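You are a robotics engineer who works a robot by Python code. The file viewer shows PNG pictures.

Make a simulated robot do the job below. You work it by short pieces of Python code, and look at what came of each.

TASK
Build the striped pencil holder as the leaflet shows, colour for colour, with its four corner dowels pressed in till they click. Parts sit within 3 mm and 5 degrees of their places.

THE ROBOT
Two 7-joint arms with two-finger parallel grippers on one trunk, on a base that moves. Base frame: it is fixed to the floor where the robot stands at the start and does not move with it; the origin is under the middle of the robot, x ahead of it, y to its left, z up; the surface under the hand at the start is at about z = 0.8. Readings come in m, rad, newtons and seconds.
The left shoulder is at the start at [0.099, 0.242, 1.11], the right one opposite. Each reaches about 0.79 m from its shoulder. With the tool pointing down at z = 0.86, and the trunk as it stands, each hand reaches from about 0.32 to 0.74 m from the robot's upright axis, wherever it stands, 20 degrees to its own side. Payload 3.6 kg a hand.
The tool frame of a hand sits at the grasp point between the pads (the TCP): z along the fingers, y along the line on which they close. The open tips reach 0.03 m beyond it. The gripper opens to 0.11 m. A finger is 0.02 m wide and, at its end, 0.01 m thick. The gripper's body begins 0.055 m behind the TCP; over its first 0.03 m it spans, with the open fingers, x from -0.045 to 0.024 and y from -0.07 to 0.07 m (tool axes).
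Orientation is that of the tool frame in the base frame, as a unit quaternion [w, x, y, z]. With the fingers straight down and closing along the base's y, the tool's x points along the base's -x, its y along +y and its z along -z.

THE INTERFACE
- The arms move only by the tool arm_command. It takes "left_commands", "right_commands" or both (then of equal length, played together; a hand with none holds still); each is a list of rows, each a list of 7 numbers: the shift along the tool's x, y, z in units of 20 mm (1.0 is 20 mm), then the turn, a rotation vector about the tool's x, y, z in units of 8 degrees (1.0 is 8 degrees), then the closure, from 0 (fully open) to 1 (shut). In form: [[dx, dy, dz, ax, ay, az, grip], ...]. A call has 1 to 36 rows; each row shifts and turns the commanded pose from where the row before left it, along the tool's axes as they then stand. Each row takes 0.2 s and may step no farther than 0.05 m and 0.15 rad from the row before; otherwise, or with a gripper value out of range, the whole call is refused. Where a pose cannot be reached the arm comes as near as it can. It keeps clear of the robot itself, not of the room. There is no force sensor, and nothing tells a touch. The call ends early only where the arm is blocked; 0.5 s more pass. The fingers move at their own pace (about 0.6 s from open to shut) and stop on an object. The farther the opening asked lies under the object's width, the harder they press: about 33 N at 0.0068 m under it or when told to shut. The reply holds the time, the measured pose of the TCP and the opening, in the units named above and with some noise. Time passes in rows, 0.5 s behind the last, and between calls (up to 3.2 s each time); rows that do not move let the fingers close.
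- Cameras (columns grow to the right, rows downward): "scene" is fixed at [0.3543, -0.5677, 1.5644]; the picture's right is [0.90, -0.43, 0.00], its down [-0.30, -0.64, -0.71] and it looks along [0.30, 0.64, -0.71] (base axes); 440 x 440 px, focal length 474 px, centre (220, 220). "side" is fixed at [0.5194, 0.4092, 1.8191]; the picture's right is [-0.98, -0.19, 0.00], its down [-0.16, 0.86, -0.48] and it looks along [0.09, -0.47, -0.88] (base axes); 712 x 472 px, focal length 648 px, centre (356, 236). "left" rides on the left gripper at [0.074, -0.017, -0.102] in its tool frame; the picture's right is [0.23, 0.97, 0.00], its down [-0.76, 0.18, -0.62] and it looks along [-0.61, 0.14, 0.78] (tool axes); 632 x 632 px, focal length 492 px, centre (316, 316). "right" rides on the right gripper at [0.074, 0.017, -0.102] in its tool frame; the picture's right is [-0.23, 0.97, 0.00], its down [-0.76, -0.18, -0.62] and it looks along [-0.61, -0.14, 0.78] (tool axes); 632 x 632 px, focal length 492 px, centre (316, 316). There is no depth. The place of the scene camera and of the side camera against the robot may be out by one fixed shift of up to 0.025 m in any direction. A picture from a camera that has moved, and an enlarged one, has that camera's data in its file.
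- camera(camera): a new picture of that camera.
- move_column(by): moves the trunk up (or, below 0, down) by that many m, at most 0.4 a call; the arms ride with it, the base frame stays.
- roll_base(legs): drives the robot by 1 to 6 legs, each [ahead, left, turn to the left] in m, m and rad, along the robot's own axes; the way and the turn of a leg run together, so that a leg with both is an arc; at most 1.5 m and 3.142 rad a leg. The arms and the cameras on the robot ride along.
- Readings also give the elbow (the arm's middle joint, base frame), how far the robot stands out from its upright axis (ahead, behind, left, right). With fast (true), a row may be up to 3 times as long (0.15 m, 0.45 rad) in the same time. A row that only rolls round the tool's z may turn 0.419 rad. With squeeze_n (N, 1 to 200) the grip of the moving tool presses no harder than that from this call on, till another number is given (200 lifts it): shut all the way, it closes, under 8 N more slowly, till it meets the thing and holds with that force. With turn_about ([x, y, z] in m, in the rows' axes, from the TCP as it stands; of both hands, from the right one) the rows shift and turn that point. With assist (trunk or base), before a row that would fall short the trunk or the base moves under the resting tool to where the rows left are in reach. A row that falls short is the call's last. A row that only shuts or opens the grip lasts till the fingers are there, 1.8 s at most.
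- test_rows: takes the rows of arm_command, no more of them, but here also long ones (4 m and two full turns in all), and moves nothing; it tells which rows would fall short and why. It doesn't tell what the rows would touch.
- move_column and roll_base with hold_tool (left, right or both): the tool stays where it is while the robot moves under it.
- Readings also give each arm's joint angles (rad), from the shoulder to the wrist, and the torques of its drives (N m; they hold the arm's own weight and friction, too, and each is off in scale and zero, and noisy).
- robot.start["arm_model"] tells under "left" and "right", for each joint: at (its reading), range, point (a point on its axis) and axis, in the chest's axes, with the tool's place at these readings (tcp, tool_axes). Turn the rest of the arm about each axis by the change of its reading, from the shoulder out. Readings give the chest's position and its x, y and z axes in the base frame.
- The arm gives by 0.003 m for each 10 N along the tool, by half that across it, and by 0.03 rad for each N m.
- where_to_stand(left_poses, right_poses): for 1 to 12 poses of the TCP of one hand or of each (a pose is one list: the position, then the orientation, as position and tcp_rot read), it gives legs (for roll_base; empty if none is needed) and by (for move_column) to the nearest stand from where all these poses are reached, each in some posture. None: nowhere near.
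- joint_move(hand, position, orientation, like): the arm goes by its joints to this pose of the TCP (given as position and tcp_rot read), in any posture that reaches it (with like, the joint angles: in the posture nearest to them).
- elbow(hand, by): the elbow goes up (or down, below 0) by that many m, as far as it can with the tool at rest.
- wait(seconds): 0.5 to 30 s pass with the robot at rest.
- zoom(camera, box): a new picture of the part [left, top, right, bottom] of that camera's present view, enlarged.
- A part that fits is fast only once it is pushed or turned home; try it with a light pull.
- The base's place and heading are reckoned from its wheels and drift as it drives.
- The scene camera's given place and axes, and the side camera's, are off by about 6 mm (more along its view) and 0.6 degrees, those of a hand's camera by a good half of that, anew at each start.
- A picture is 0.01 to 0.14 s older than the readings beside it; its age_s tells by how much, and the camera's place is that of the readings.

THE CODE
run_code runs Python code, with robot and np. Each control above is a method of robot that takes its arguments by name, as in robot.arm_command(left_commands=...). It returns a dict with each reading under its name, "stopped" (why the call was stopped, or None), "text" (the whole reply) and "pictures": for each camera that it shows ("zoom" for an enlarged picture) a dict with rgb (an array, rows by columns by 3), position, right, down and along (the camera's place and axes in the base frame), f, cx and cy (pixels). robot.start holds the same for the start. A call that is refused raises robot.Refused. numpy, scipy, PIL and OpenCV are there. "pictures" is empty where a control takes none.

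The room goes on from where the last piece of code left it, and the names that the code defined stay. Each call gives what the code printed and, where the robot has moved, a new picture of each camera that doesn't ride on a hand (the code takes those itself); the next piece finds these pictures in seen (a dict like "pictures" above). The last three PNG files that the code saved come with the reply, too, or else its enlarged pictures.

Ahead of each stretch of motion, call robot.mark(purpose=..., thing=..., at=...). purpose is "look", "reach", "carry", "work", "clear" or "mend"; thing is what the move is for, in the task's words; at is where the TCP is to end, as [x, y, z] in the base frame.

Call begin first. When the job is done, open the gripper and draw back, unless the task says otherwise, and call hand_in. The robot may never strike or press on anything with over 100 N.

Request:
begin()

```text
The code runs in /workdir/runs/start0.
time_s: 0.0
left_position: [0.4698, 0.5135, 1.0994]
left_tcp_rot: [0.0, 0.0, 1.0, 0.0]
left_opening: 0.1101
left_joint angles: [2.019, -0.061, 1.267, 1.422, 0.426, 2.463, 0.756]
left_joint torques: [15.85, -0.55, -5.17, -1.58, 0.15, -0.15, -0.02]
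left_elbow: [0.4005, 0.2504, 1.1877]
right_position: [0.4208, -0.2917, 1.0728]
right_tcp_rot: [0.0, 0.0, 1.0, 0.0]
right_opening: 0.1096
right_joint angles: [2.213, 1.112, -1.539, 2.058, -2.065, 2.327, -3.004]
right_joint torques: [11.35, -1.27, 8.88, -3.0, -0.03, -0.01, 0.19]
right_elbow: [0.2521, -0.5092, 1.1767]
trunk travel left (down, up): [-0.227, 0.536]
robot x, y, heading: [0.0008, 0.0001, -0.001]
stands out: [0.528, 0.27, 0.584, 0.574]
chest position: [0.0789, 0.0005, 1.1152]
chest axes: [[0.9752, 0.0, -0.2212], [0.0, 1.0, 0.0], [0.2212, 0.0, 0.9752]]
at 0 s; pictures: scene, side
```

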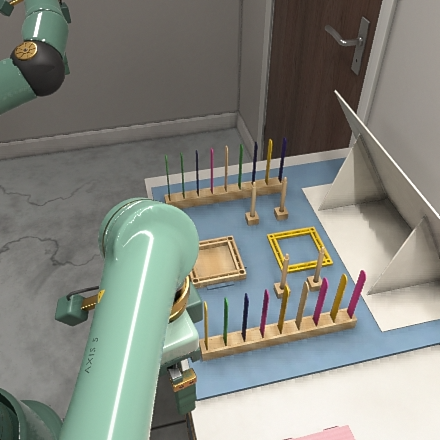

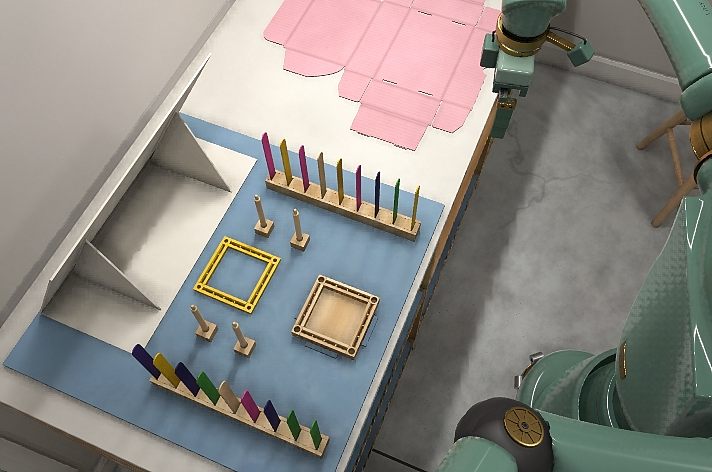

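```python
import numpy as np, cv2
from PIL import Image
print(robot.start.keys())
print(robot.start['text'])
def save(p,name):
    Image.fromarray(np.asarray(p['rgb']).astype(np.uint8)).save(name)
for k,v in robot.start['pictures'].items():
    print(k,{a:b for a,b in v.items() if a!='rgb'})
print(robot.start['arm_model'])
r=robot.zoom(camera='side',box=[180,180,400,380]); save(r['pictures']['zoom'],'a.png')
print({a:b for a,b in r['pictures']['zoom'].items() if a!='rgb'}, r['pictures']['zoom']['rgb'].shape)
r=robot.zoom(camera='scene',box=[140,120,380,360]); save(r['pictures']['zoom'],'b.png')
r=robot.camera(camera='left'); save(r['pictures']['left'],'c.png')
```

```text
dict_keys(['stopped', 'text', 'time_s', 'left_position', 'left_tcp_rot', 'left_opening', 'left_joint angles', 'left_joint torques', 'left_elbow', 'right_position', 'right_tcp_rot', 'right_opening', 'right_joint angles', 'right_joint torques', 'right_elbow', 'trunk travel left (down, up)', 'robot x, y, heading', 'stands out', 'chest position', 'chest axes', 'pictures', 'arm_model'])
time_s: 0.0
left_position: [0.4698, 0.5135, 1.0994]
left_tcp_rot: [0.0, 0.0, 1.0, 0.0]
left_opening: 0.1101
left_joint angles: [2.019, -0.061, 1.267, 1.422, 0.426, 2.463, 0.756]
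left_joint torques: [15.85, -0.55, -5.17, -1.58, 0.15, -0.15, -0.02]
left_elbow: [0.4005, 0.2504, 1.1877]
right_position: [0.4208, -0.2917, 1.0728]
right_tcp_rot: [0.0, 0.0, 1.0, 0.0]
right_opening: 0.1096
right_joint angles: [2.213, 1.112, -1.539, 2.058, -2.065, 2.327, -3.004]
right_joint torques: [11.35, -1.27, 8.88, -3.0, -0.03, -0.01, 0.19]
right_elbow: [0.2521, -0.5092, 1.1767]
trunk travel left (down, up): [-0.227, 0.536]
robot x, y, heading: [0.0008, 0.0001, -0.001]
stands out: [0.528, 0.27, 0.584, 0.574]
chest position: [0.0789, 0.0005, 1.1152]
chest axes: [[0.9752, 0.0, -0.2212], [0.0, 1.0, 0.0], [0.2212, 0.0, 0.9752]]
scene {'position': array([ 0.3543, -0.5677,  1.5644]), 'right': array([ 0.9028, -0.43  ,  0.    ]), 'down': array([-0.3038, -0.6378, -0.7078]), 'along': array([ 0.3044,  0.639 , -0.7064]), 'f': 473.8, 'cx': 220.0, 'cy': 220.0, 'age_s': 0.13}
right {'position': array([ 0.3477, -0.2748,  1.1745]), 'right': array([0.2258, 0.9742, 0.001 ]), 'down': array([ 0.7619, -0.1773,  0.623 ]), 'along': array([ 0.6071, -0.14  , -0.7822]), 'f': 492.3, 'cx': 316.0, 'cy': 316.0, 'age_s': 0.126}
left {'position': array([0.3934, 0.4967, 1.2008]), 'right': array([-0.2271,  0.9738,  0.0015]), 'down': array([0.7613, 0.1766, 0.624 ]), 'along': array([ 0.6075,  0.1428, -0.7814]), 'f': 492.3, 'cx': 316.0, 'cy': 316.0, 'age_s': 0.104}
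side {'position': array([0.5194, 0.4092, 1.8191]), 'right': array([-0.9825, -0.1862,  0.    ]), 'down': array([-0.1635,  0.8629, -0.4781]), 'along': array([ 0.089 , -0.4697, -0.8783]), 'f': 648.4, 'cx': 356.0, 'cy': 236.0, 'age_s': 0.127}
{'left': {'at': [2.02004, -0.06021, 1.26781, 1.42262, 0.42621, 2.46266, 0.75625], 'range': [[-1.15192, 2.96706], [-0.40143, 2.56563], [-2.56563, 2.56563], [0.03491, 2.51327], [-2.86234, 2.86234], [-2.86234, 2.86234], [-3.00197, 3.00197]], 'point': [[0.0193, 0.1737, 0.0001], [0.0193, 0.2417, 0.0001], [0.1034, 0.2361, 0.0408], [0.2974, 0.2507, 0.1441], [0.3288, 0.3309, 0.1881], [0.3397, 0.5137, 0.2575], [0.3519, 0.5137, 0.2039]], 'axis': [[0.0, -1.0, 0.0], [-0.4348, 0.0, 0.9005], [-0.8989, 0.0602, -0.434], [-0.4312, -0.2979, 0.8517], [-0.0556, -0.9334, -0.3546], [-0.6902, -0.63, 0.356], [-0.2216, -0.0001, 0.9751]], 'slides': [False, False, False, False, False, False, False], 'tcp': [0.3818, 0.5137, 0.0722], 'tool_axes': [[-0.9751, -0.0001, -0.2216], [-0.0001, 1.0, 0.0001], [0.2216, 0.0001, -0.9751]]}, 'right': {'at': [2.21273, 1.11212, -1.53868, 2.05757, -2.06542, 2.32705, -3.00284], 'range': [[-1.15192, 2.96706], [-0.40143, 2.56563], [-2.56563, 2.56563], [0.03491, 2.51327], [-2.86234, 2.86234], [-2.86234, 2.86234], [-3.00197, 3.00197]], 'point': [[0.0193, -0.1737, 0.0002], [0.0193, -0.2417, 0.0002], [0.0524, -0.3256, 0.025], [0.1502, -0.5085, 0.0993], [0.2105, -0.4509, 0.1483], [0.2989, -0.2922, 0.2214], [0.311, -0.2922, 0.1677]], 'axis': [[0.0, -1.0, 0.0], [0.5992, 0.0, -0.8006], [0.3545, -0.8966, 0.2653], [-0.622, -0.0142, 0.7829], [0.4513, 0.8106, 0.3732], [-0.0063, 0.8575, -0.5145], [0.2211, -0.0002, -0.9752]], 'slides': [False, False, False, False, False, False, False], 'tcp': [0.3409, -0.2922, 0.0361], 'tool_axes': [[-0.9752, -0.0003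, -0.2211], [-0.0002, 1.0, -0.0003], [0.2211, -0.0002, -0.9752]]}}
{'position': array([0.5194, 0.4092, 1.8191]), 'right': array([-0.9825, -0.1862,  0.    ]), 'down': array([-0.1635,  0.8629, -0.4781]), 'along': array([ 0.089 , -0.4697, -0.8783]), 'f': 1530.2, 'cx': 511.8, 'cy': 132.2, 'age_s': 0.127} (472, 712, 3)
at 0 s; pictures: a.png, b.png, c.png
```

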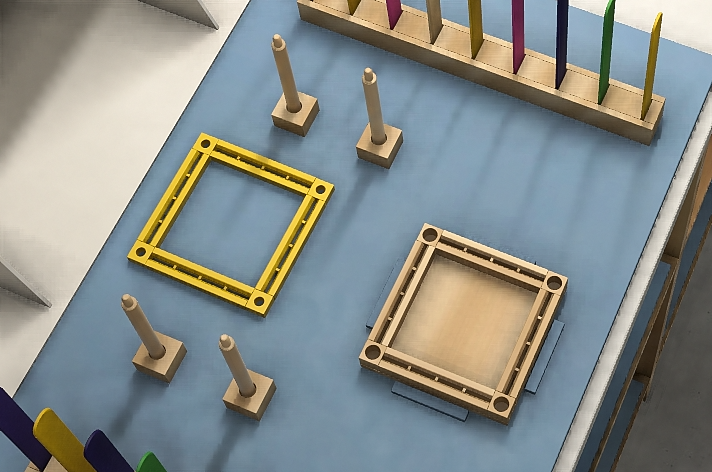

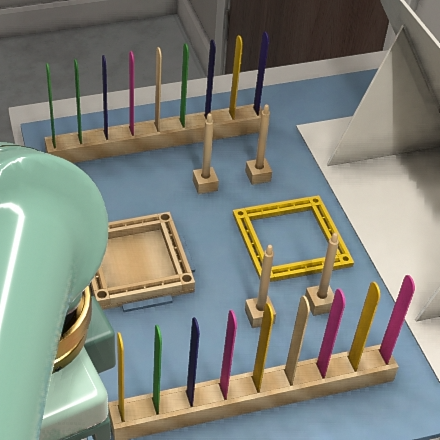

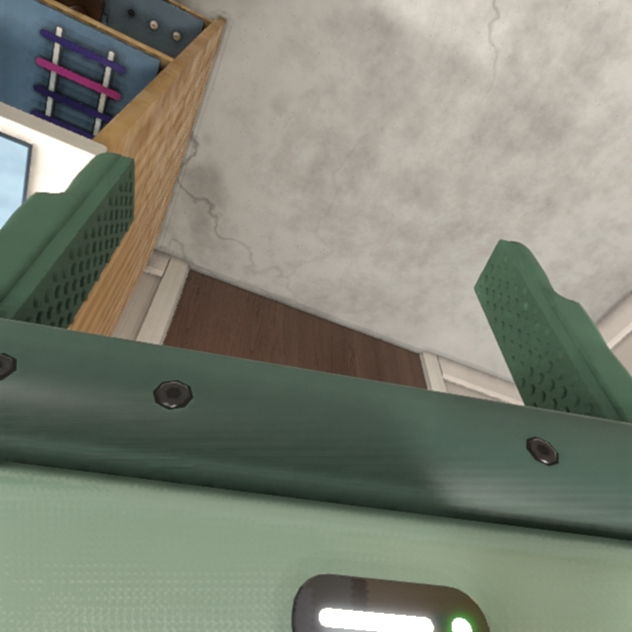

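```python
r=robot.zoom(camera='side',box=[0,30,280,370]); save(r['pictures']['zoom'],'a.png')
r=robot.zoom(camera='scene',box=[260,70,440,340]); save(r['pictures']['zoom'],'b.png')
r=robot.camera(camera='right'); save(r['pictures']['right'],'c.png')
```

```text
at 0 s; pictures: a.png, b.png, c.png
```

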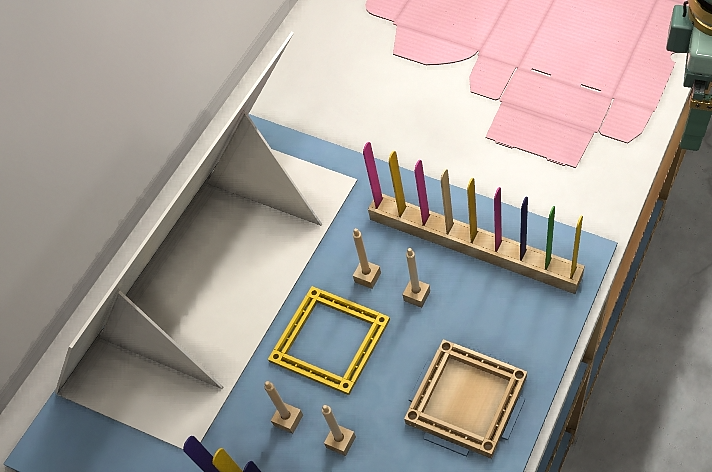

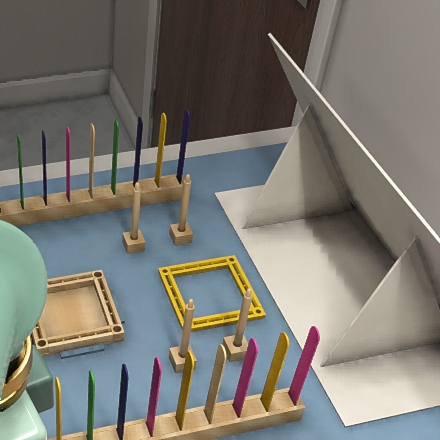

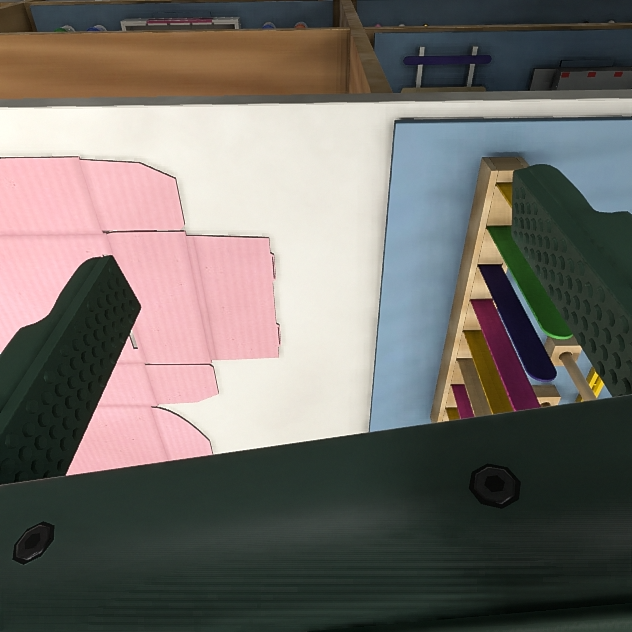

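```python
P0=robot.start['pictures']
def ray(p,u,v):
    d=np.array(p['along'])+np.array(p['right'])*(u-p['cx'])/p['f']+np.array(p['down'])*(v-p['cy'])/p['f']
    return np.array(p['position']),d/np.linalg.norm(d)
def onz(p,u,v,z):
    o,d=ray(p,u,v); return o+d*(z-o[2])/d[2]
def tri(*obs):
    A=np.zeros((3,3));b=np.zeros(3);R=[]
    for p,u,v in obs:
        o,d=ray(p,u,v);M=np.eye(3)-np.outer(d,d);A+=M;b+=M@o;R.append((o,M))
    x=np.linalg.solve(A,b)
    return x,[round(float(np.linalg.norm(M@(x-o))),4) for o,M in R]
def proj(p,x):
    x=np.array(x,float)-np.array(p['position'])
    z=x@np.array(p['along'])
    return np.stack([p['cx']+p['f']*(x@np.array(p['right']))/z,p['cy']+p['f']*(x@np.array(p['down']))/z],-1)
np.set_printoptions(precision=4,suppress=True,linewidth=160)
sc,sd=P0['scene'],P0['side']
print('board top +y',tri((sc,335,91),(sd,48,282)))
print('board top +y',tri((sc,335,91),(sd,41,310)))
print('plate corner +y',tri((sc,302,188),(sd,142,352)))
print('plate corner -y',tri((sc,381,331),(sd,256,158)))
print('gusset tip +y',tri((sc,320,209),(sd,160,309)))
print('gusset top +y',tri((sc,356,136),(sd,87,241)))
print('gusset tip -y',tri((sc,367,293),(sd,231,191)))
print('gusset top -y',tri((sc,421,215),(sd,179,112)))
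print('frame',tri((sc,268,234),(sd,245,311)),tri((sc,314,227),(sd,194,289)),tri((sc,333,263),(sd,224,237)),tri((sc,280,272),(sd,280,258)))
r=robot.zoom(camera='side',box=[20,220,140,340]); save(r['pictures']['zoom'],'a.png')
r=robot.zoom(camera='side',box=[130,40,270,200]); save(r['pictures']['zoom'],'b.png')
r=robot.zoom(camera='scene',box=[300,80,440,220]); save(r['pictures']['zoom'],'c.png')
```

```text
board top +y (array([0.9696, 0.1431, 1.0515]), [0.0069, 0.0069])
board top +y (array([0.985 , 0.1707, 1.0284]), [0.0013, 0.0013])
plate corner +y (array([0.9215, 0.1416, 0.7964]), [0.0052, 0.0052])
plate corner -y (array([ 0.837 , -0.2659,  0.7967]), [0.0065, 0.0065])
gusset tip +y (array([0.9202, 0.0624, 0.7927]), [0.0038, 0.0038])
gusset top +y (array([0.973 , 0.0527, 0.9939]), [0.009, 0.009])
gusset tip -y (array([ 0.8649, -0.185 ,  0.798 ]), [0.0045, 0.0045])
gusset top -y (array([ 0.9176, -0.1939,  1.0014]), [0.0052, 0.0052])
frame (array([0.7721, 0.0416, 0.7961]), [0.0084, 0.0084]) (array([0.8737, 0.0171, 0.7945]), [0.0043, 0.0043]) (array([ 0.8509, -0.09  ,  0.7953]), [0.0048, 0.0048]) (array([ 0.7385, -0.0655,  0.7989]), [0.0074, 0.0074])
at 0 s; pictures: a.png, b.png, c.png
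```

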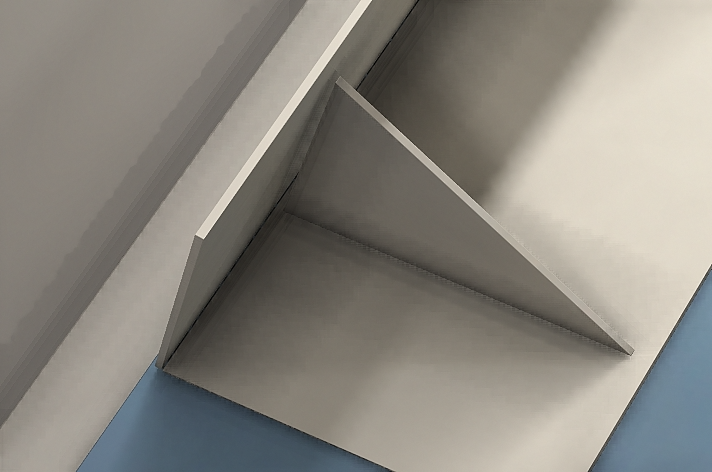

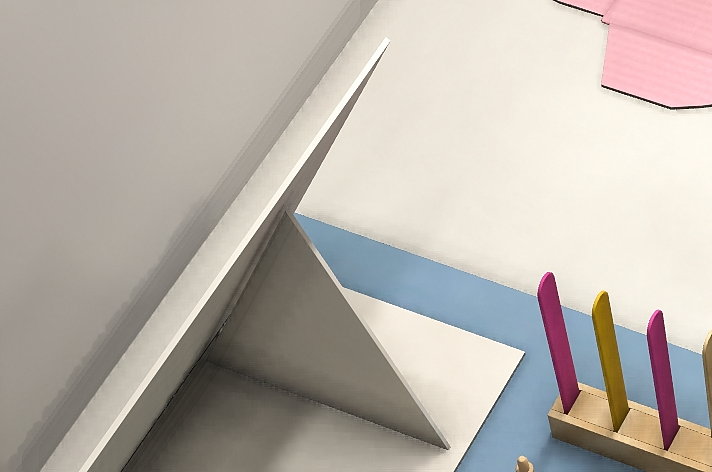

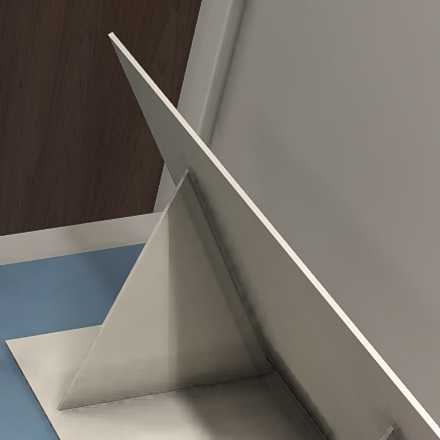

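```python
print('board top +y',tri((sc,335,91),(sd,20+(200-116)/3.93+0,220+237/3.93)))
# zoomed coordinates -> use zoom data
za=robot.zoom(camera='side',box=[20,220,140,340])['pictures']['zoom']
zb=robot.zoom(camera='side',box=[130,40,270,200])['pictures']['zoom']
zc=robot.zoom(camera='scene',box=[300,80,440,220])['pictures']['zoom']
print('top +y',tri((za,199,237),(zc,111,34)))
print('bottom +y',onz(za,160,367,0.795))
print('gusset foot',onz(za,287,211,0.797),onz(zc,272,372,0.797))
print('top -y',onz(zb,388,40,1.07),onz(zb,388,40,1.05))
for n,(u,v) in dict(farL=(0,335),farR=(236,0),matfarL=(3,364),matnearL=(335,471),matnearR=(444,206),matfarR=(180,112),edge1=(350,471),edge2=(497,100),edgeL0=(0,400),edgeL1=(128,471)).items(): print(n,onz(sd,u,v,0.795))
for n,(u,v) in dict(nearL=(145,178),farL=(350,148),nearR=(195,440)).items(): print(n,onz(sc,u,v,0.795))
for n,(u,v) in dict(w0=(0,160),w1=(238,137),w2=(250,155)).items(): print(n,onz(sc,u,v,0))
for n,(u,v) in dict(w0=(510,55),w1=(700,100),wall0=(0,295),wall1=(205,35)).items(): print(n,onz(sd,u,v,0),onz(sd,u,v,0.1),onz(sd,u,v,0.8))
r=robot.zoom(camera='side',box=[0,0,300,400]); save(r['pictures']['zoom'],'a.png')
r=robot.zoom(camera='scene',box=[200,0,440,240]); save(r['pictures']['zoom'],'b.png')
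r=robot.zoom(camera='side',box=[340,100,712,472]); save(r['pictures']['zoom'],'c.png')
```

```text
board top +y (array([0.9744, 0.1443, 1.0521]), [0.0106, 0.0106])
top +y (array([0.9672, 0.1404, 1.0533]), [0.006, 0.006])
bottom +y [1.1187 0.1067 0.795 ]
gusset foot [1.0929 0.0276 0.797 ] [1.0779 0.0209 0.797 ]
top -y [ 0.8769 -0.2664  1.07  ] [ 0.8864 -0.2844  1.05  ]
farL [1.1691 0.1554 0.795 ]
farR [ 0.9997 -0.6804  0.795 ]
matfarL [1.1423 0.2007 0.795 ]
matnearL [0.5794 0.2622 0.795 ]
matnearR [ 0.4754 -0.2306  0.795 ]
matfarR [ 1.023  -0.3511  0.795 ]
edge1 [0.5572 0.258  0.795 ]
edge2 [ 0.4005 -0.5006  0.795 ]
edgeL0 [1.1211 0.2563 0.795 ]
edgeL1 [0.8848 0.3201 0.795 ]
nearL [0.5795 0.3451 0.795 ]
farL [1.123  0.2262 0.795 ]
nearR [ 0.4403 -0.296   0.795 ]
w0 [0.1607 1.7644 0.    ]
w1 [1.407  1.4049 0.    ]
w2 [1.3896 1.2277 0.    ]
w0 [ 0.2783 -1.4342 -0.    ] [ 0.2916 -1.3329  0.1   ] [ 0.3843 -0.6235  0.8   ]
w1 [-0.4111 -1.3432  0.    ] [-0.3599 -1.2468  0.1   ] [-0.0019 -0.5725  0.8   ]
wall0 [ 1.7302 -0.161  -0.    ] [ 1.6636 -0.1297  0.1   ] [1.1977 0.0898 0.8   ]
wall1 [ 1.4375 -1.3196  0.    ] [ 1.3871 -1.2245  0.1   ] [ 1.0338 -0.5593  0.8   ]
at 0 s; pictures: a.png, b.png, c.png
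```

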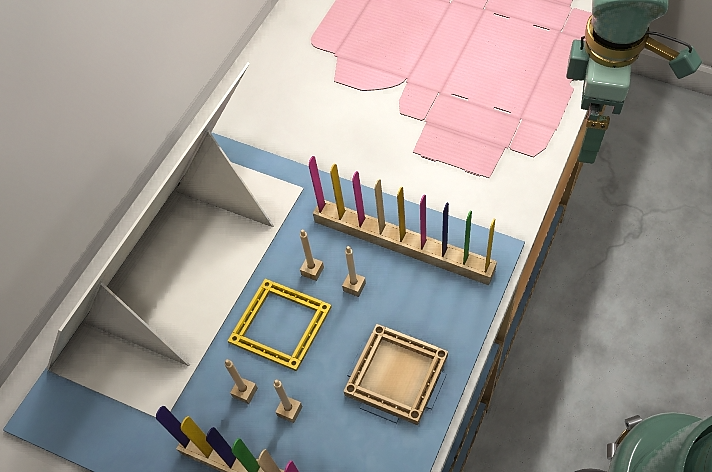

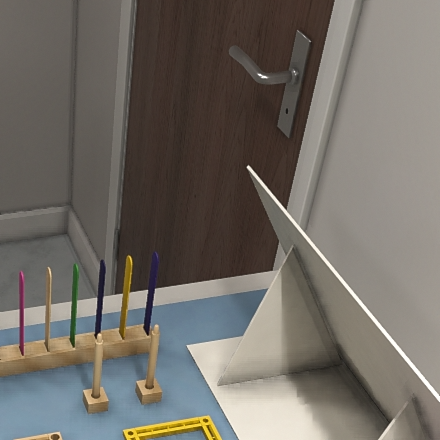

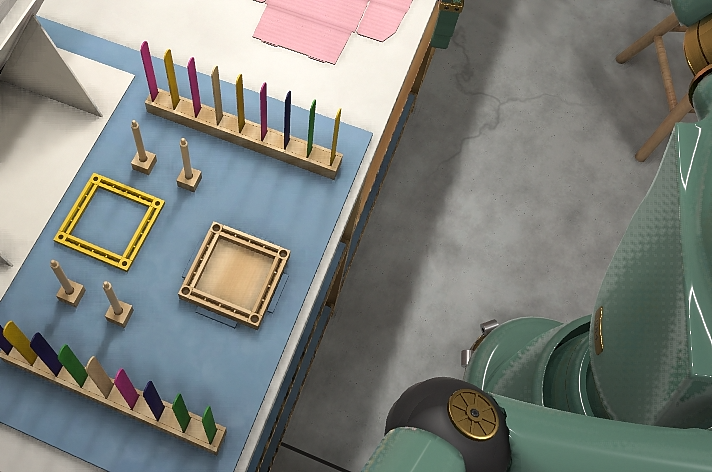

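```python
Z={}
def zm(cam,box,name,fn=None):
    p=robot.zoom(camera=cam,box=box)['pictures']['zoom']; Z[name]=p
    if fn: save(p,fn)
    return p
zm('side',[278,270,396,366],'base0','a.png')
zm('side',[180,230,298,316],'frame0','b.png')
zm('side',[170,290,288,368],'dowL0','c.png')
```

```text
at 0 s; pictures: a.png, b.png, c.png
```

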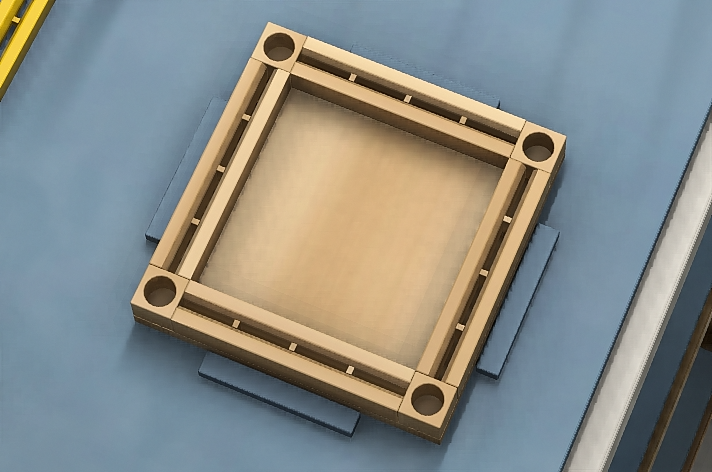

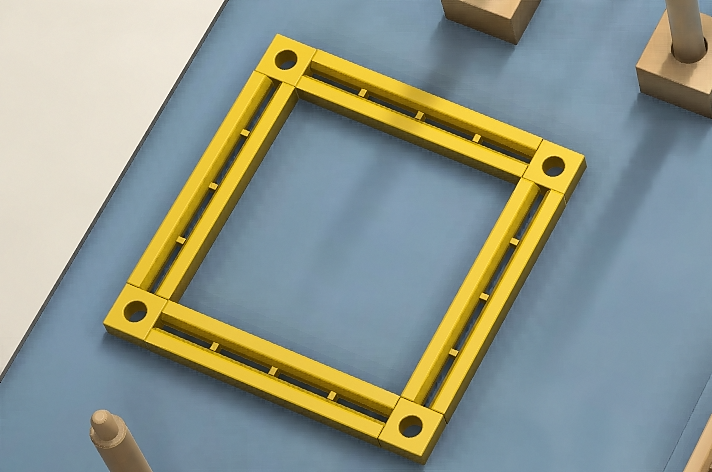

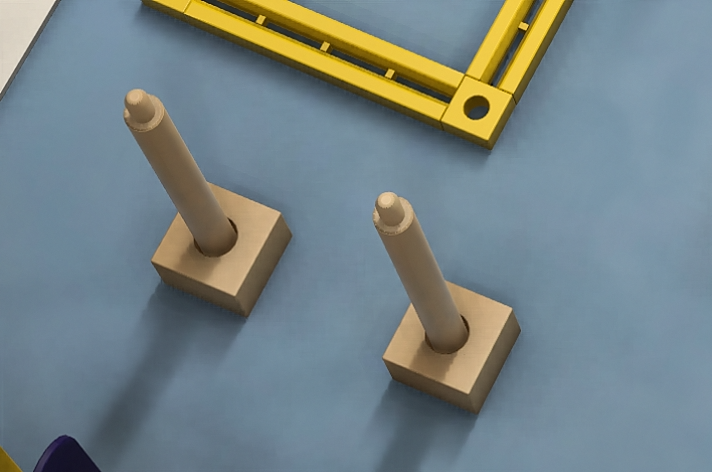

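```python
zm('side',[250,120,440,250],'rackR0','a.png')
zm('side',[125,335,335,465],'rackL0','b.png')
zm('scene',[180,220,260,300],'base0s','c.png')
```

```text
at 0 s; pictures: a.png, b.png, c.png
```

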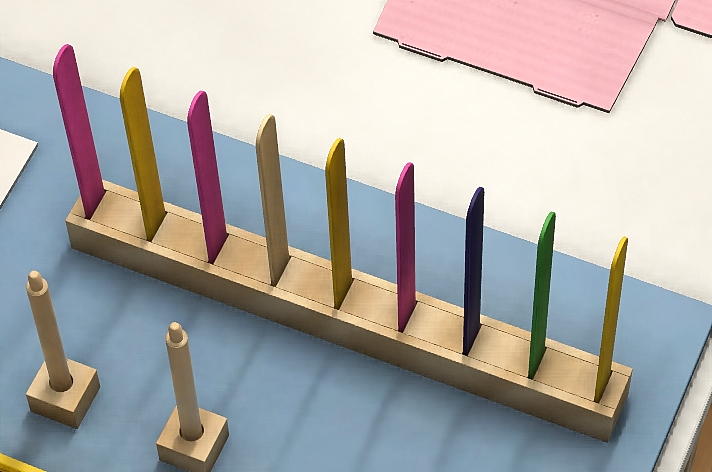

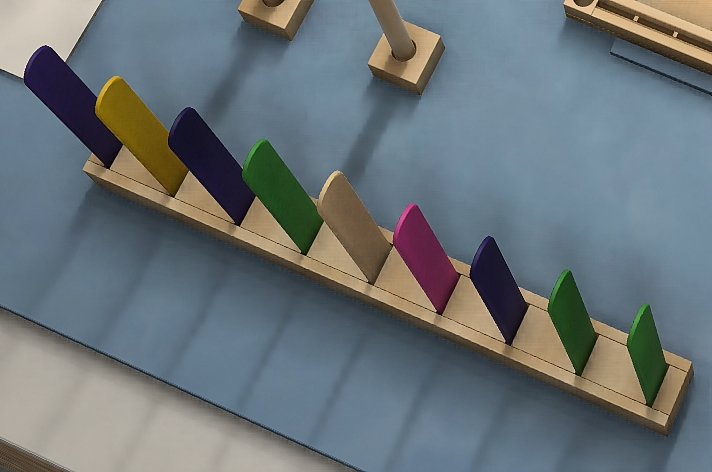

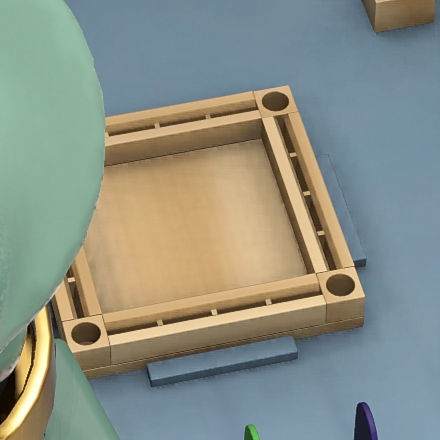

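```python
th=np.radians(-11.7); U=np.array([np.cos(th),np.sin(th),0]); V=np.array([-np.sin(th),np.cos(th),0])
def uv(x): x=np.array(x); return np.array([x@U,x@V,x[2]])
b=Z['base0'];bs=Z['base0s']
for a1,a2 in [((279,46),(340,286)),((160,291),(275,100)),((538,146),(86,333))]:
    x,e=tri((b,*a1),(bs,*a2)); print(x,uv(x),e)
for a1 in [(279,46),(160,291),(538,146),(428,399)]: print('hole',uv(onz(b,*a1,0.81)))
for a1 in [(286,59),(135,311),(554,166),(411,426)]: print('fr',uv(onz(Z['frame0'],*a1,0.80)))
for a1 in [(215,236),(447,333)]: print('dowL',uv(onz(Z['dowL0'],*a1,0.81)))
for a1 in [(60,382),(191,431)]: print('dowR',uv(onz(Z['rackR0'],*a1,0.81)))
for a1 in [(96,205),(604,387)]: print('rackR',uv(onz(Z['rackR0'],*a1,0.81)))
for a1 in [(115,155),(658,388)]: print('rackL',uv(onz(Z['rackL0'],*a1,0.81)))
for z in [0.1,0.2,0.3,0.4]: print(z,onz(sd,516,385,z),onz(sd,535,357,z),onz(sd,575,349,z))
zm('side',[480,300,712,472],'t','a.png')
zm('side',[330,150,520,472],'t','b.png')
zm('scene',[0,260,220,440],'t','c.png')
```

```text
[ 0.6608 -0.0369  0.8063] [0.6545 0.0979 0.8063] [0.004, 0.004]
[0.681  0.0585 0.8056] [0.655  0.1954 0.8056] [0.004, 0.004]
[ 0.5661 -0.0168  0.8066] [0.5577 0.0983 0.8066] [0.0033, 0.0033]
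hole [0.6578 0.099  0.81  ]
hole [0.6581 0.1964 0.81  ]
hole [0.5606 0.0995 0.81  ]
hole [0.5609 0.1968 0.81  ]
fr [0.8473 0.0905 0.8   ]
fr [0.849  0.1878 0.8   ]
fr [0.75   0.0922 0.8   ]
fr [0.7517 0.1894 0.8   ]
dowL [0.7972 0.2535 0.81  ]
dowL [0.7262 0.254  0.81  ]
dowR [0.7965 0.0411 0.81  ]
dowR [0.7253 0.0414 0.81  ]
rackR [ 0.8258 -0.0598  0.81  ]
rackR [ 0.5479 -0.0584  0.81  ]
rackL [0.8275 0.3513 0.81  ]
rackL [0.5499 0.3509 0.81  ]
0.1 [ 0.1871 -0.1429  0.1   ] [ 0.1414 -0.2306  0.1   ] [ 0.0343 -0.2741  0.1   ]
0.2 [ 0.2064 -0.1108  0.2   ] [ 0.1634 -0.1934  0.2   ] [ 0.0625 -0.2343  0.2   ]
0.3 [ 0.2258 -0.0787  0.3   ] [ 0.1854 -0.1562  0.3   ] [ 0.0908 -0.1946  0.3   ]
0.4 [ 0.2451 -0.0466  0.4   ] [ 0.2074 -0.1189  0.4   ] [ 0.119  -0.1548  0.4   ]
at 0 s; pictures: a.png, b.png, c.png
```

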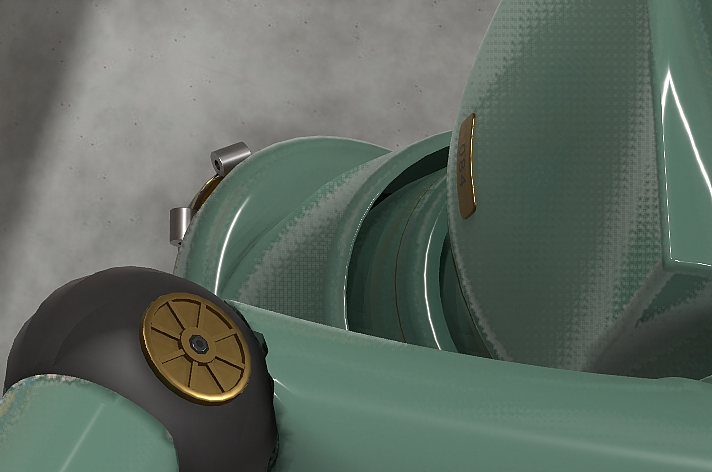

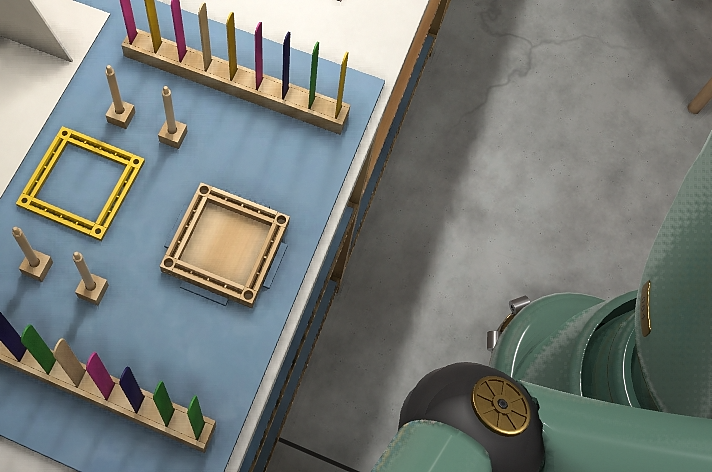

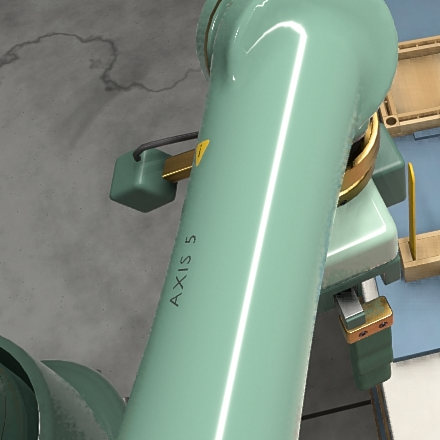

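```python
from scipy.spatial.transform import Rotation as Rot
from scipy.optimize import least_squares
AM=robot.start['arm_model']
def q2R(q): return Rot.from_quat([q[1],q[2],q[3],q[0]]).as_matrix()
def R2q(R):
    q=Rot.from_matrix(R).as_quat(); return [float(q[3]),float(q[0]),float(q[1]),float(q[2])]
def fk_chest(h,q):
    m=AM[h]; R=np.eye(3); t=np.zeros(3); pts=[]
    for i in range(7):
        a=np.array(m['axis'][i]);a=a/np.linalg.norm(a);p=np.array(m['point'][i])
        pts.append(R@p+t)
        Ri=Rot.from_rotvec(a*(q[i]-m['at'][i])).as_matrix()
        t=t+R@(p-Ri@p); R=R@Ri
    return R@np.array(m['tcp'])+t, R@np.array(m['tool_axes']).T, pts
def fk(h,q,cp,cR):
    p,R,pts=fk_chest(h,q); return cp+cR@p,cR@R,[cp+cR@x for x in pts]
S=robot.start
cp0=np.array(S['chest position']);cR0=np.array(S['chest axes']).T
for h in ['left','right']:
    p,R,pts=fk(h,S[h+'_joint angles'],cp0,cR0); print(h,p,S[h+'_position']);print(np.array(pts))
def Rz(a): return Rot.from_euler('z',a,degrees=True).as_matrix()
def Ry(a): return Rot.from_euler('y',a,degrees=True).as_matrix()
def Rx(a): return Rot.from_euler('x',a,degrees=True).as_matrix()
RD=np.diag([-1.,1,-1])
RT=Rz(-11.7)
def ik(h,p,R,q0,cp,cR,w=0.003):
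    rg=np.array(AM[h]['range']);q0=np.clip(q0,rg[:,0]+.02,rg[:,1]-.02)
    def f(q):
        pp,RR,_=fk(h,q,cp,cR)
        return np.r_[pp-p,0.2*Rot.from_matrix(RR@R.T).as_rotvec(),w*(q-q0)]
    s=least_squares(f,q0,bounds=(rg[:,0]+.01,rg[:,1]-.01))
    return s.x,np.linalg.norm(s.fun[:6])
# planned stand in table coords
cpT=np.array([0.16+0.0789,0.148,1.1152]);cRT=cR0
for h in ['left','right']:
  for name,p in [('holder',[0.61,0.148,0.93]),('racknear',[0.55,0.351 if h=='left' else -0.059,0.93]),('rackfar',[0.827,0.351 if h=='left' else -0.059,0.93]),('frame',[0.80,0.14,0.82])]:
    for yaw in [-180,-90,0,90,180]:
        q=np.array(S[h+'_joint angles']);
        for s in np.linspace(0,1,6)[1:]:
            pp=(1-s)*np.array([0.6,0.5 if h=='left' else -0.2,1.08])+s*np.array(p)
            q,e=ik(h,pp,Rz(yaw*s)@RD,q,cpT,cRT)
        print(h,name,yaw,q.round(2),round(e,4))
```

```text
left [0.4675 0.5139 1.1011] [0.4698, 0.5135, 1.0994]
[[0.0977 0.1742 1.111 ]
 [0.0977 0.2422 1.111 ]
 [0.1888 0.2365 1.132 ]
 [0.4009 0.2509 1.1896]
 [0.4414 0.3311 1.2257]
 [0.4676 0.5138 1.2911]
 [0.4676 0.5138 1.2361]]
right [ 0.4192 -0.2916  1.075 ] [0.4208, -0.2917, 1.0728]
[[ 0.0978 -0.1732  1.1111]
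 [ 0.0978 -0.2412  1.1111]
 [ 0.1355 -0.3251  1.128 ]
 [ 0.2474 -0.508   1.1789]
 [ 0.317  -0.4503  1.2133]
 [ 0.4193 -0.2916  1.265 ]
 [ 0.4192 -0.2916  1.2099]]
left holder -180 [ 1.78 -0.39  2.56  0.04 -0.23  2.58 -0.64] 0.1529
left holder -90 [ 1.78 -0.39  2.56  0.04 -0.23  2.57  0.93] 0.1529
left holder 0 [ 1.78 -0.39  2.56  0.04 -0.23  2.58  2.51] 0.1529
left holder 90 [ 2.29 -0.39  2.56  1.61  0.71  1.9   2.99] 0.2292
left holder 180 [ 2.2  -0.39  2.56  2.5   1.2   2.27  2.99] 0.2902
left racknear -180 [ 2.65 -0.39  2.56  2.27  0.89  1.19 -1.66] 0.087
left racknear -90 [ 2.65 -0.39  2.56  2.27  0.89  1.19 -0.08] 0.087
left racknear 0 [ 2.65 -0.39  2.56  2.27  0.89  1.19  1.49] 0.087
left racknear 90 [ 2.65 -0.39  2.56  2.3   0.94  1.18  2.99] 0.0872
left racknear 180 [ 1.83 -0.39  1.72  2.35  0.31  2.85  2.99] 0.1749
left rackfar -180 [ 1.5  -0.34  0.69  0.85  1.39  2.45 -1.19] 0.0001
left rackfar -90 [ 1.49 -0.33  0.67  0.85  1.4   2.46  0.37] 0.0001
left rackfar 0 [ 1.49 -0.33  0.65  0.85  1.41  2.48  1.94] 0.0001
left rackfar 90 [ 1.39 -0.35  0.58  1.1   1.12  2.85  2.99] 0.0387
left rackfar 180 [ 1.71 -0.39  1.48  1.6   0.73  2.85  2.99] 0.2619
left frame -180 [ 1.46 -0.39 -0.26  0.3   2.66  1.88 -0.15] 0.0026
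left frame -90 [ 1.45 -0.39 -0.26  0.3   2.66  1.88  1.42] 0.0026
left frame 0 [ 1.45 -0.39 -0.26  0.3   2.66  1.88  2.99] 0.0026
left frame 90 [ 1.09 -0.39  0.15  1.13  1.59  2.85  2.99] 0.1517
left frame 180 [ 1.71 -0.39  2.2   1.56  0.93  2.85  2.99] 0.3546
right holder -180 [ 1.47  0.17 -1.18  1.76 -2.85  2.53  0.47] 0.0
right holder -90 [ 1.61  0.21 -1.33  1.76 -2.53  2.25 -0.87] 0.0
right holder 0 [ 1.76  0.23 -1.51  1.76 -2.25  1.99 -2.27] 0.0
right holder 90 [ 2.53 -0.01 -2.32  2.05 -1.57  0.73 -2.99] 0.0622
right holder 180 [ 2.88 -0.39 -2.56  1.87 -2.85 -0.72 -2.35] 0.0535
right racknear -180 [ 1.39  0.9  -1.08  2.32 -2.53  2.37  0.46] 0.0
right racknear -90 [ 1.62  0.95 -1.34  2.32 -2.3   2.1  -0.94] 0.0
right racknear 0 [ 2.09  0.94 -1.87  2.32 -1.99  1.69 -2.31] 0.0
right racknear 90 [ 2.65  0.44 -2.56  2.5  -1.95  0.89 -2.99] 0.0643
right racknear 180 [ 2.96 -0.39 -2.56  2.5  -2.6   0.14 -2.99] 0.1471
right rackfar -180 [ 1.65  0.32 -1.16  0.85 -2.68  2.18 -0.29] 0.0
right rackfar -90 [ 1.75  0.34 -1.42  0.85 -2.36  2.02 -1.74] 0.0
right rackfar 0 [ 2.07  0.35 -2.15  1.03 -1.57  1.51 -2.99] 0.0167
right rackfar 90 [ 2.33  0.41 -2.56  1.76 -2.16  0.63 -2.99] 0.1442
right rackfar 180 [ 1.84 -0.01 -2.56  0.04 -2.85 -2.13 -2.36] 0.0413
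right frame -180 [ 1.51 -0.22 -1.11  0.42 -2.73  1.84  0.01] 0.0003
right frame -90 [ 1.57 -0.2  -1.38  0.43 -2.43  1.77 -1.5 ] 0.0003
right frame 0 [ 1.64 -0.19 -1.72  0.45 -2.02  1.65 -2.99] 0.001
right frame 90 [ 2.12 -0.08 -2.56  1.48 -1.81  0.53 -2.99] 0.107
right frame 180 [ 1.66 -0.28 -2.56  0.04 -2.85 -1.86 -2.28] 0.0759
at 0 s; pictures: none, as the robot has not moved
```

```python
def T2B(p): return RT@np.array(p,float)
def pose(p,R): return list(map(float,T2B(p)))+R2q(RT@R)
L=[pose([0.61,0.148,0.91],Rz(180)@RD),pose([0.66,0.148,0.91],Rz(90)@RD),pose([0.827,0.351,0.91],Rz(180)@RD),pose([0.827,0.351,0.98],Rz(180)@RD),pose([0.55,0.351,0.91],Rz(180)@RD),pose([0.797,0.253,0.88],Rz(180)@RD)]
Rr=[pose([0.61,0.148,0.91],Rz(180)@RD),pose([0.66,0.148,0.91],Rz(-90)@RD),pose([0.827,-0.059,0.91],Rz(180)@RD),pose([0.827,-0.059,0.98],Rz(180)@RD),pose([0.55,-0.059,0.91],Rz(180)@RD),pose([0.75,0.14,0.82],Rz(180)@RD)]
r=robot.where_to_stand(left_poses=L,right_poses=Rr); print(r['text'])
for u_ in [0.85,0.9,0.95,1.0]:
    r=robot.where_to_stand(right_poses=[pose([u_,0.0,1.25],Ry(-30)@Rz(180)@RD)]); print(u_,r['text'])
CAM={'right':(np.array([0.074,0.017,-0.102]),np.array([[-0.23,0.97,0],[-0.76,-0.18,-0.62],[-0.61,-0.14,0.78]])),
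     'left':(np.array([0.074,-0.017,-0.102]),np.array([[0.23,0.97,0],[-0.76,0.18,-0.62],[-0.61,0.14,0.78]]))}
for h in ['left','right']:
    p=P0[h];R=q2R(S[h+'_tcp_rot']);t=np.array(S[h+'_position'])
    print(h,R.T@(p['position']-t),R.T@p['right'],R.T@p['down'],R.T@p['along'])
```

```text
legs: [[0.225, 0.15, 0.0], [0.0, 0.0, -0.262]]
by: -0.2
0.85 legs: [[0.225, 0.0, 0.0], [0.0, 0.0, 0.262]]
by: 0.0
0.9 legs: [[0.225, 0.075, 0.0], [0.0, 0.0, 0.262]]
by: 0.1
0.95 legs: [[0.225, 0.0, 0.0], [0.0, 0.0, 0.524]]
by: 0.1
1.0 legs: [[0.225, 0.0, 0.0], [0.0, 0.0, 1.047]]
by: 0.1
left [ 0.0764 -0.0168 -0.1014] [ 0.2271  0.9738 -0.0015] [-0.7613  0.1766 -0.624 ] [-0.6075  0.1428  0.7814]
right [ 0.0731  0.0169 -0.1017] [-0.2258  0.9742 -0.001 ] [-0.7619 -0.1773 -0.623 ] [-0.6071 -0.14    0.7822]
at 0 s; pictures: scene, side
```

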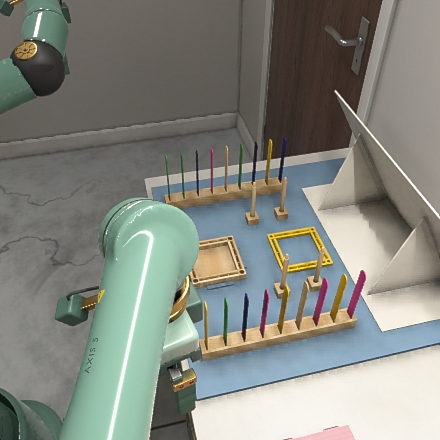

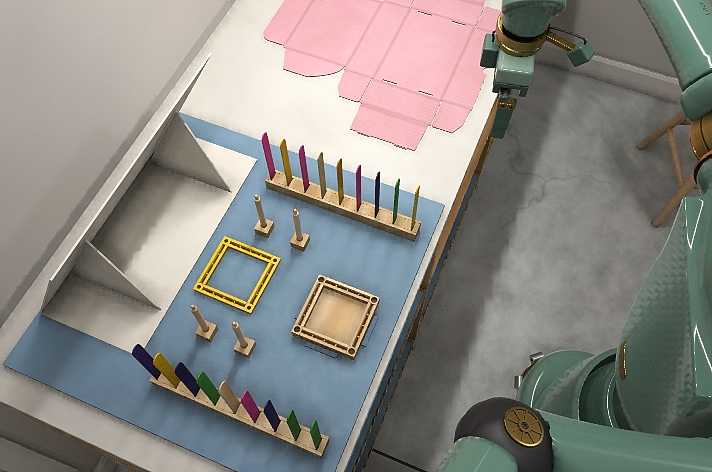

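```python
w=np.radians(-11.7); tgt=T2B([0.178,0.148,0])[:2]
M=np.array([[np.sin(w)/w,-(1-np.cos(w))/w],[(1-np.cos(w))/w,np.sin(w)/w]])
al=np.linalg.solve(M,tgt); print(tgt,al)
robot.mark(purpose='reach',thing='pencil holder parts',at=[float(x) for x in T2B([0.6,-0.144,1.073])])
S=robot.roll_base(legs=[[float(al[0]),float(al[1]),float(w)]]); print(S['text'])
```

```text
[0.2043 0.1088] [0.1925 0.1293]
time_s: 3.3
left_position: [0.7662, 0.5127, 1.0986]
left_tcp_rot: [0.0, 0.102, 0.995, 0.0]
left_opening: 0.1101
left_joint angles: [2.019, -0.061, 1.267, 1.422, 0.426, 2.463, 0.756]
left_joint torques: [15.6, -0.55, -5.24, -1.52, 0.19, -0.23, 0.0]
left_elbow: [0.6471, 0.2684, 1.1869]
right_position: [0.5573, -0.2676, 1.0736]
right_tcp_rot: [-0.001, 0.103, 0.995, 0.0]
right_opening: 0.1096
right_joint angles: [2.213, 1.112, -1.539, 2.056, -2.065, 2.327, -3.004]
right_joint torques: [10.97, -1.45, 8.93, -2.9, 0.0, -0.06, 0.16]
right_elbow: [0.345, -0.4416, 1.1783]
trunk travel left (down, up): [-0.227, 0.536]
robot x, y, heading: [0.2066, 0.1078, -0.207]
stands out: [0.528, 0.289, 0.583, 0.574]
chest position: [0.2821, 0.0895, 1.1146]
chest axes: [[0.9548, -0.1986, -0.221], [0.2036, 0.979, 0.0001], [0.2163, -0.0451, 0.9753]]
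at 3 s; pictures: scene, side
```

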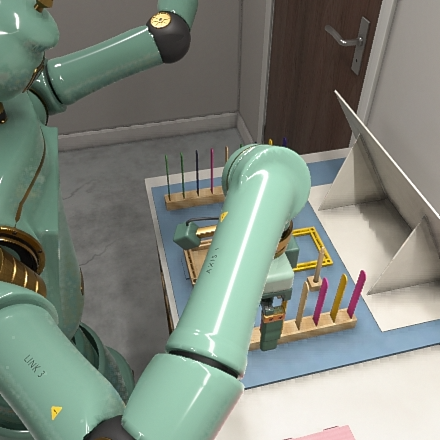

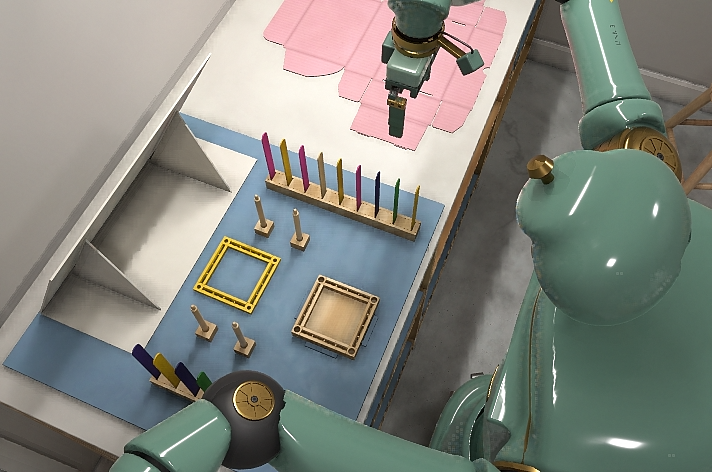

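```python
from scipy.spatial.transform import Slerp
LOG=[]
def upd(r):
    global S
    if 'right_position' in r: S=r
    return r
def meas(h,r=None):
    r=r or S
    return RT.T@np.array(r[h+'_position']), RT.T@q2R(r[h+'_tcp_rot'])
def chest():
    return RT.T@np.array(S['chest position']), RT.T@np.array(S['chest axes']).T
def toT(p):
    q=dict(p)
    for k in ['position','right','down','along']: q[k]=RT.T@np.array(p[k])
    return q
def shot(cam,name=None,box=None,fn=None):
    r=robot.camera(camera=cam) if box is None else robot.zoom(camera=cam,box=[float(x) for x in box])
    p=toT(r['pictures'][cam if box is None else 'zoom']); p['cam']=cam
    if 'right_position' in r:
        upd(r)
        if cam in('left','right'): p['tcp']=meas(cam,r); p['open']=r[cam+'_opening']
    if name: Z[name]=p
    if fn: save(p,fn)
    return p
r=robot.camera(camera='right'); print(r.keys()); print(r['text']); print(r.get('right_position'),r.get('right_tcp_rot'))
shot('right','R0',fn='a.png'); shot('left','L0',fn='b.png')
cp,cR=chest(); print(cp,meas('right'),meas('left'))
# leaflet look
n=np.array([0.866,0,0.5])
corners=np.array([[0.92,-0.098,1.053],[0.92,0.333,1.053],[1.073,-0.098,0.8],[1.073,0.333,0.8]])
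def campose(h,p,R):
    c,A=CAM[h]; A=A/np.linalg.norm(A,axis=1)[:,None]
    return dict(position=p+R@c,right=R@A[0],down=R@A[1],along=R@A[2],f=492.3,cx=316,cy=316)
q0=np.array(S['right_joint angles'])
for tilt in [25,35]:
 for u_,v_,z_ in [(0.90,0.05,1.22),(0.88,0.05,1.25),(0.86,0.08,1.28),(0.9,0.0,1.25),(0.92,0.0,1.2)]:
    R=Ry(-tilt)@Rz(180)@RD; p=np.array([u_,v_,z_])
    q=q0.copy()
    p0,R0=meas('right')
    for s in np.linspace(0,1,9)[1:]:
        q,e=ik('right',p0*(1-s)+p*s,Ry(-tilt*s)@Rz(-180*s)@RD,q,cp,cR)
    c=campose('right',p,R)
    print(tilt,p,q.round(2),round(e,4),c['position'],round((c['position']-corners[0])@n,3),proj(c,corners).round(0).tolist())
```

```text
dict_keys(['stopped', 'text', 'taken', 'pictures'])
taken
None None
[0.2581 0.1448 1.1146] (array([ 0.6   , -0.149 ,  1.0736]), array([[-1.    ,  0.0021, -0.002 ],
       [ 0.0021,  1.    , -0.0002],
       [ 0.002 , -0.0002, -1.    ]])) (array([0.6463, 0.6574, 1.0986]), array([[-1.    ,  0.0001,  0.    ],
       [ 0.0001,  1.    ,  0.    ],
       [ 0.    ,  0.    , -1.    ]]))
25 [0.9  0.05 1.22] [ 2.23 -0.15 -1.06  0.2  -2.71  1.95 -0.31] 0.0192 [0.924  0.033  1.3437] 0.149 [[609.0, 147.0], [-84.0, 297.0], [471.0, 7.0], [67.0, 114.0]]
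25 [0.88 0.05 1.25] [ 2.29 -0.15 -1.09  0.2  -2.72  2.04 -0.35] 0.0172 [0.904  0.033  1.3737] 0.146 [[582.0, 117.0], [-58.0, 261.0], [463.0, -4.0], [77.0, 99.0]]
25 [0.86 0.08 1.28] [ 2.35 -0.2  -1.09  0.2  -2.72  2.09 -0.33] 0.0223 [0.884  0.063  1.4037] 0.144 [[609.0, 79.0], [0.0, 222.0], [483.0, -22.0], [109.0, 80.0]]
25 [0.9  0.   1.25] [ 2.27 -0.07 -1.1   0.2  -2.68  1.99 -0.41] 0.0224 [ 0.924  -0.017   1.3737] 0.164 [[499.0, 171.0], [-107.0, 302.0], [416.0, 30.0], [43.0, 128.0]]
25 [0.92 0.   1.2 ] [ 2.18 -0.07 -1.07  0.2  -2.69  1.89 -0.36] 0.0186 [ 0.944  -0.017   1.3237] 0.156 [[529.0, 206.0], [-166.0, 348.0], [425.0, 36.0], [19.0, 141.0]]
35 [0.9  0.05 1.22] [ 2.14 -0.06 -0.98  0.47 -2.85  1.94 -0.18] 0.0002 [0.9021 0.033  1.346 ] 0.131 [[612.0, 203.0], [-66.0, 339.0], [477.0, 94.0], [100.0, 185.0]]
35 [0.88 0.05 1.25] [ 2.19 -0.04 -1.01  0.53 -2.85  2.04 -0.2 ] 0.0001 [0.8821 0.033  1.376 ] 0.129 [[584.0, 178.0], [-35.0, 307.0], [468.0, 86.0], [110.0, 173.0]]
35 [0.86 0.08 1.28] [ 2.3  -0.16 -0.99  0.34 -2.85  2.04 -0.24] 0.0004 [0.8621 0.063  1.406 ] 0.126 [[609.0, 147.0], [25.0, 273.0], [487.0, 73.0], [141.0, 157.0]]
35 [0.9  0.   1.25] [ 2.22 -0.02 -0.99  0.37 -2.81  1.94 -0.31] 0.0003 [ 0.9021 -0.017   1.376 ] 0.146 [[505.0, 227.0], [-88.0, 346.0], [426.0, 115.0], [76.0, 198.0]]
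35 [0.92 0.   1.2 ] [ 2.08  0.03 -0.96  0.5  -2.84  1.88 -0.23] 0.0001 [ 0.9221 -0.017   1.326 ] 0.138 [[535.0, 255.0], [-153.0, 386.0], [434.0, 119.0], [53.0, 208.0]]
at 3 s; pictures: a.png, b.png
```

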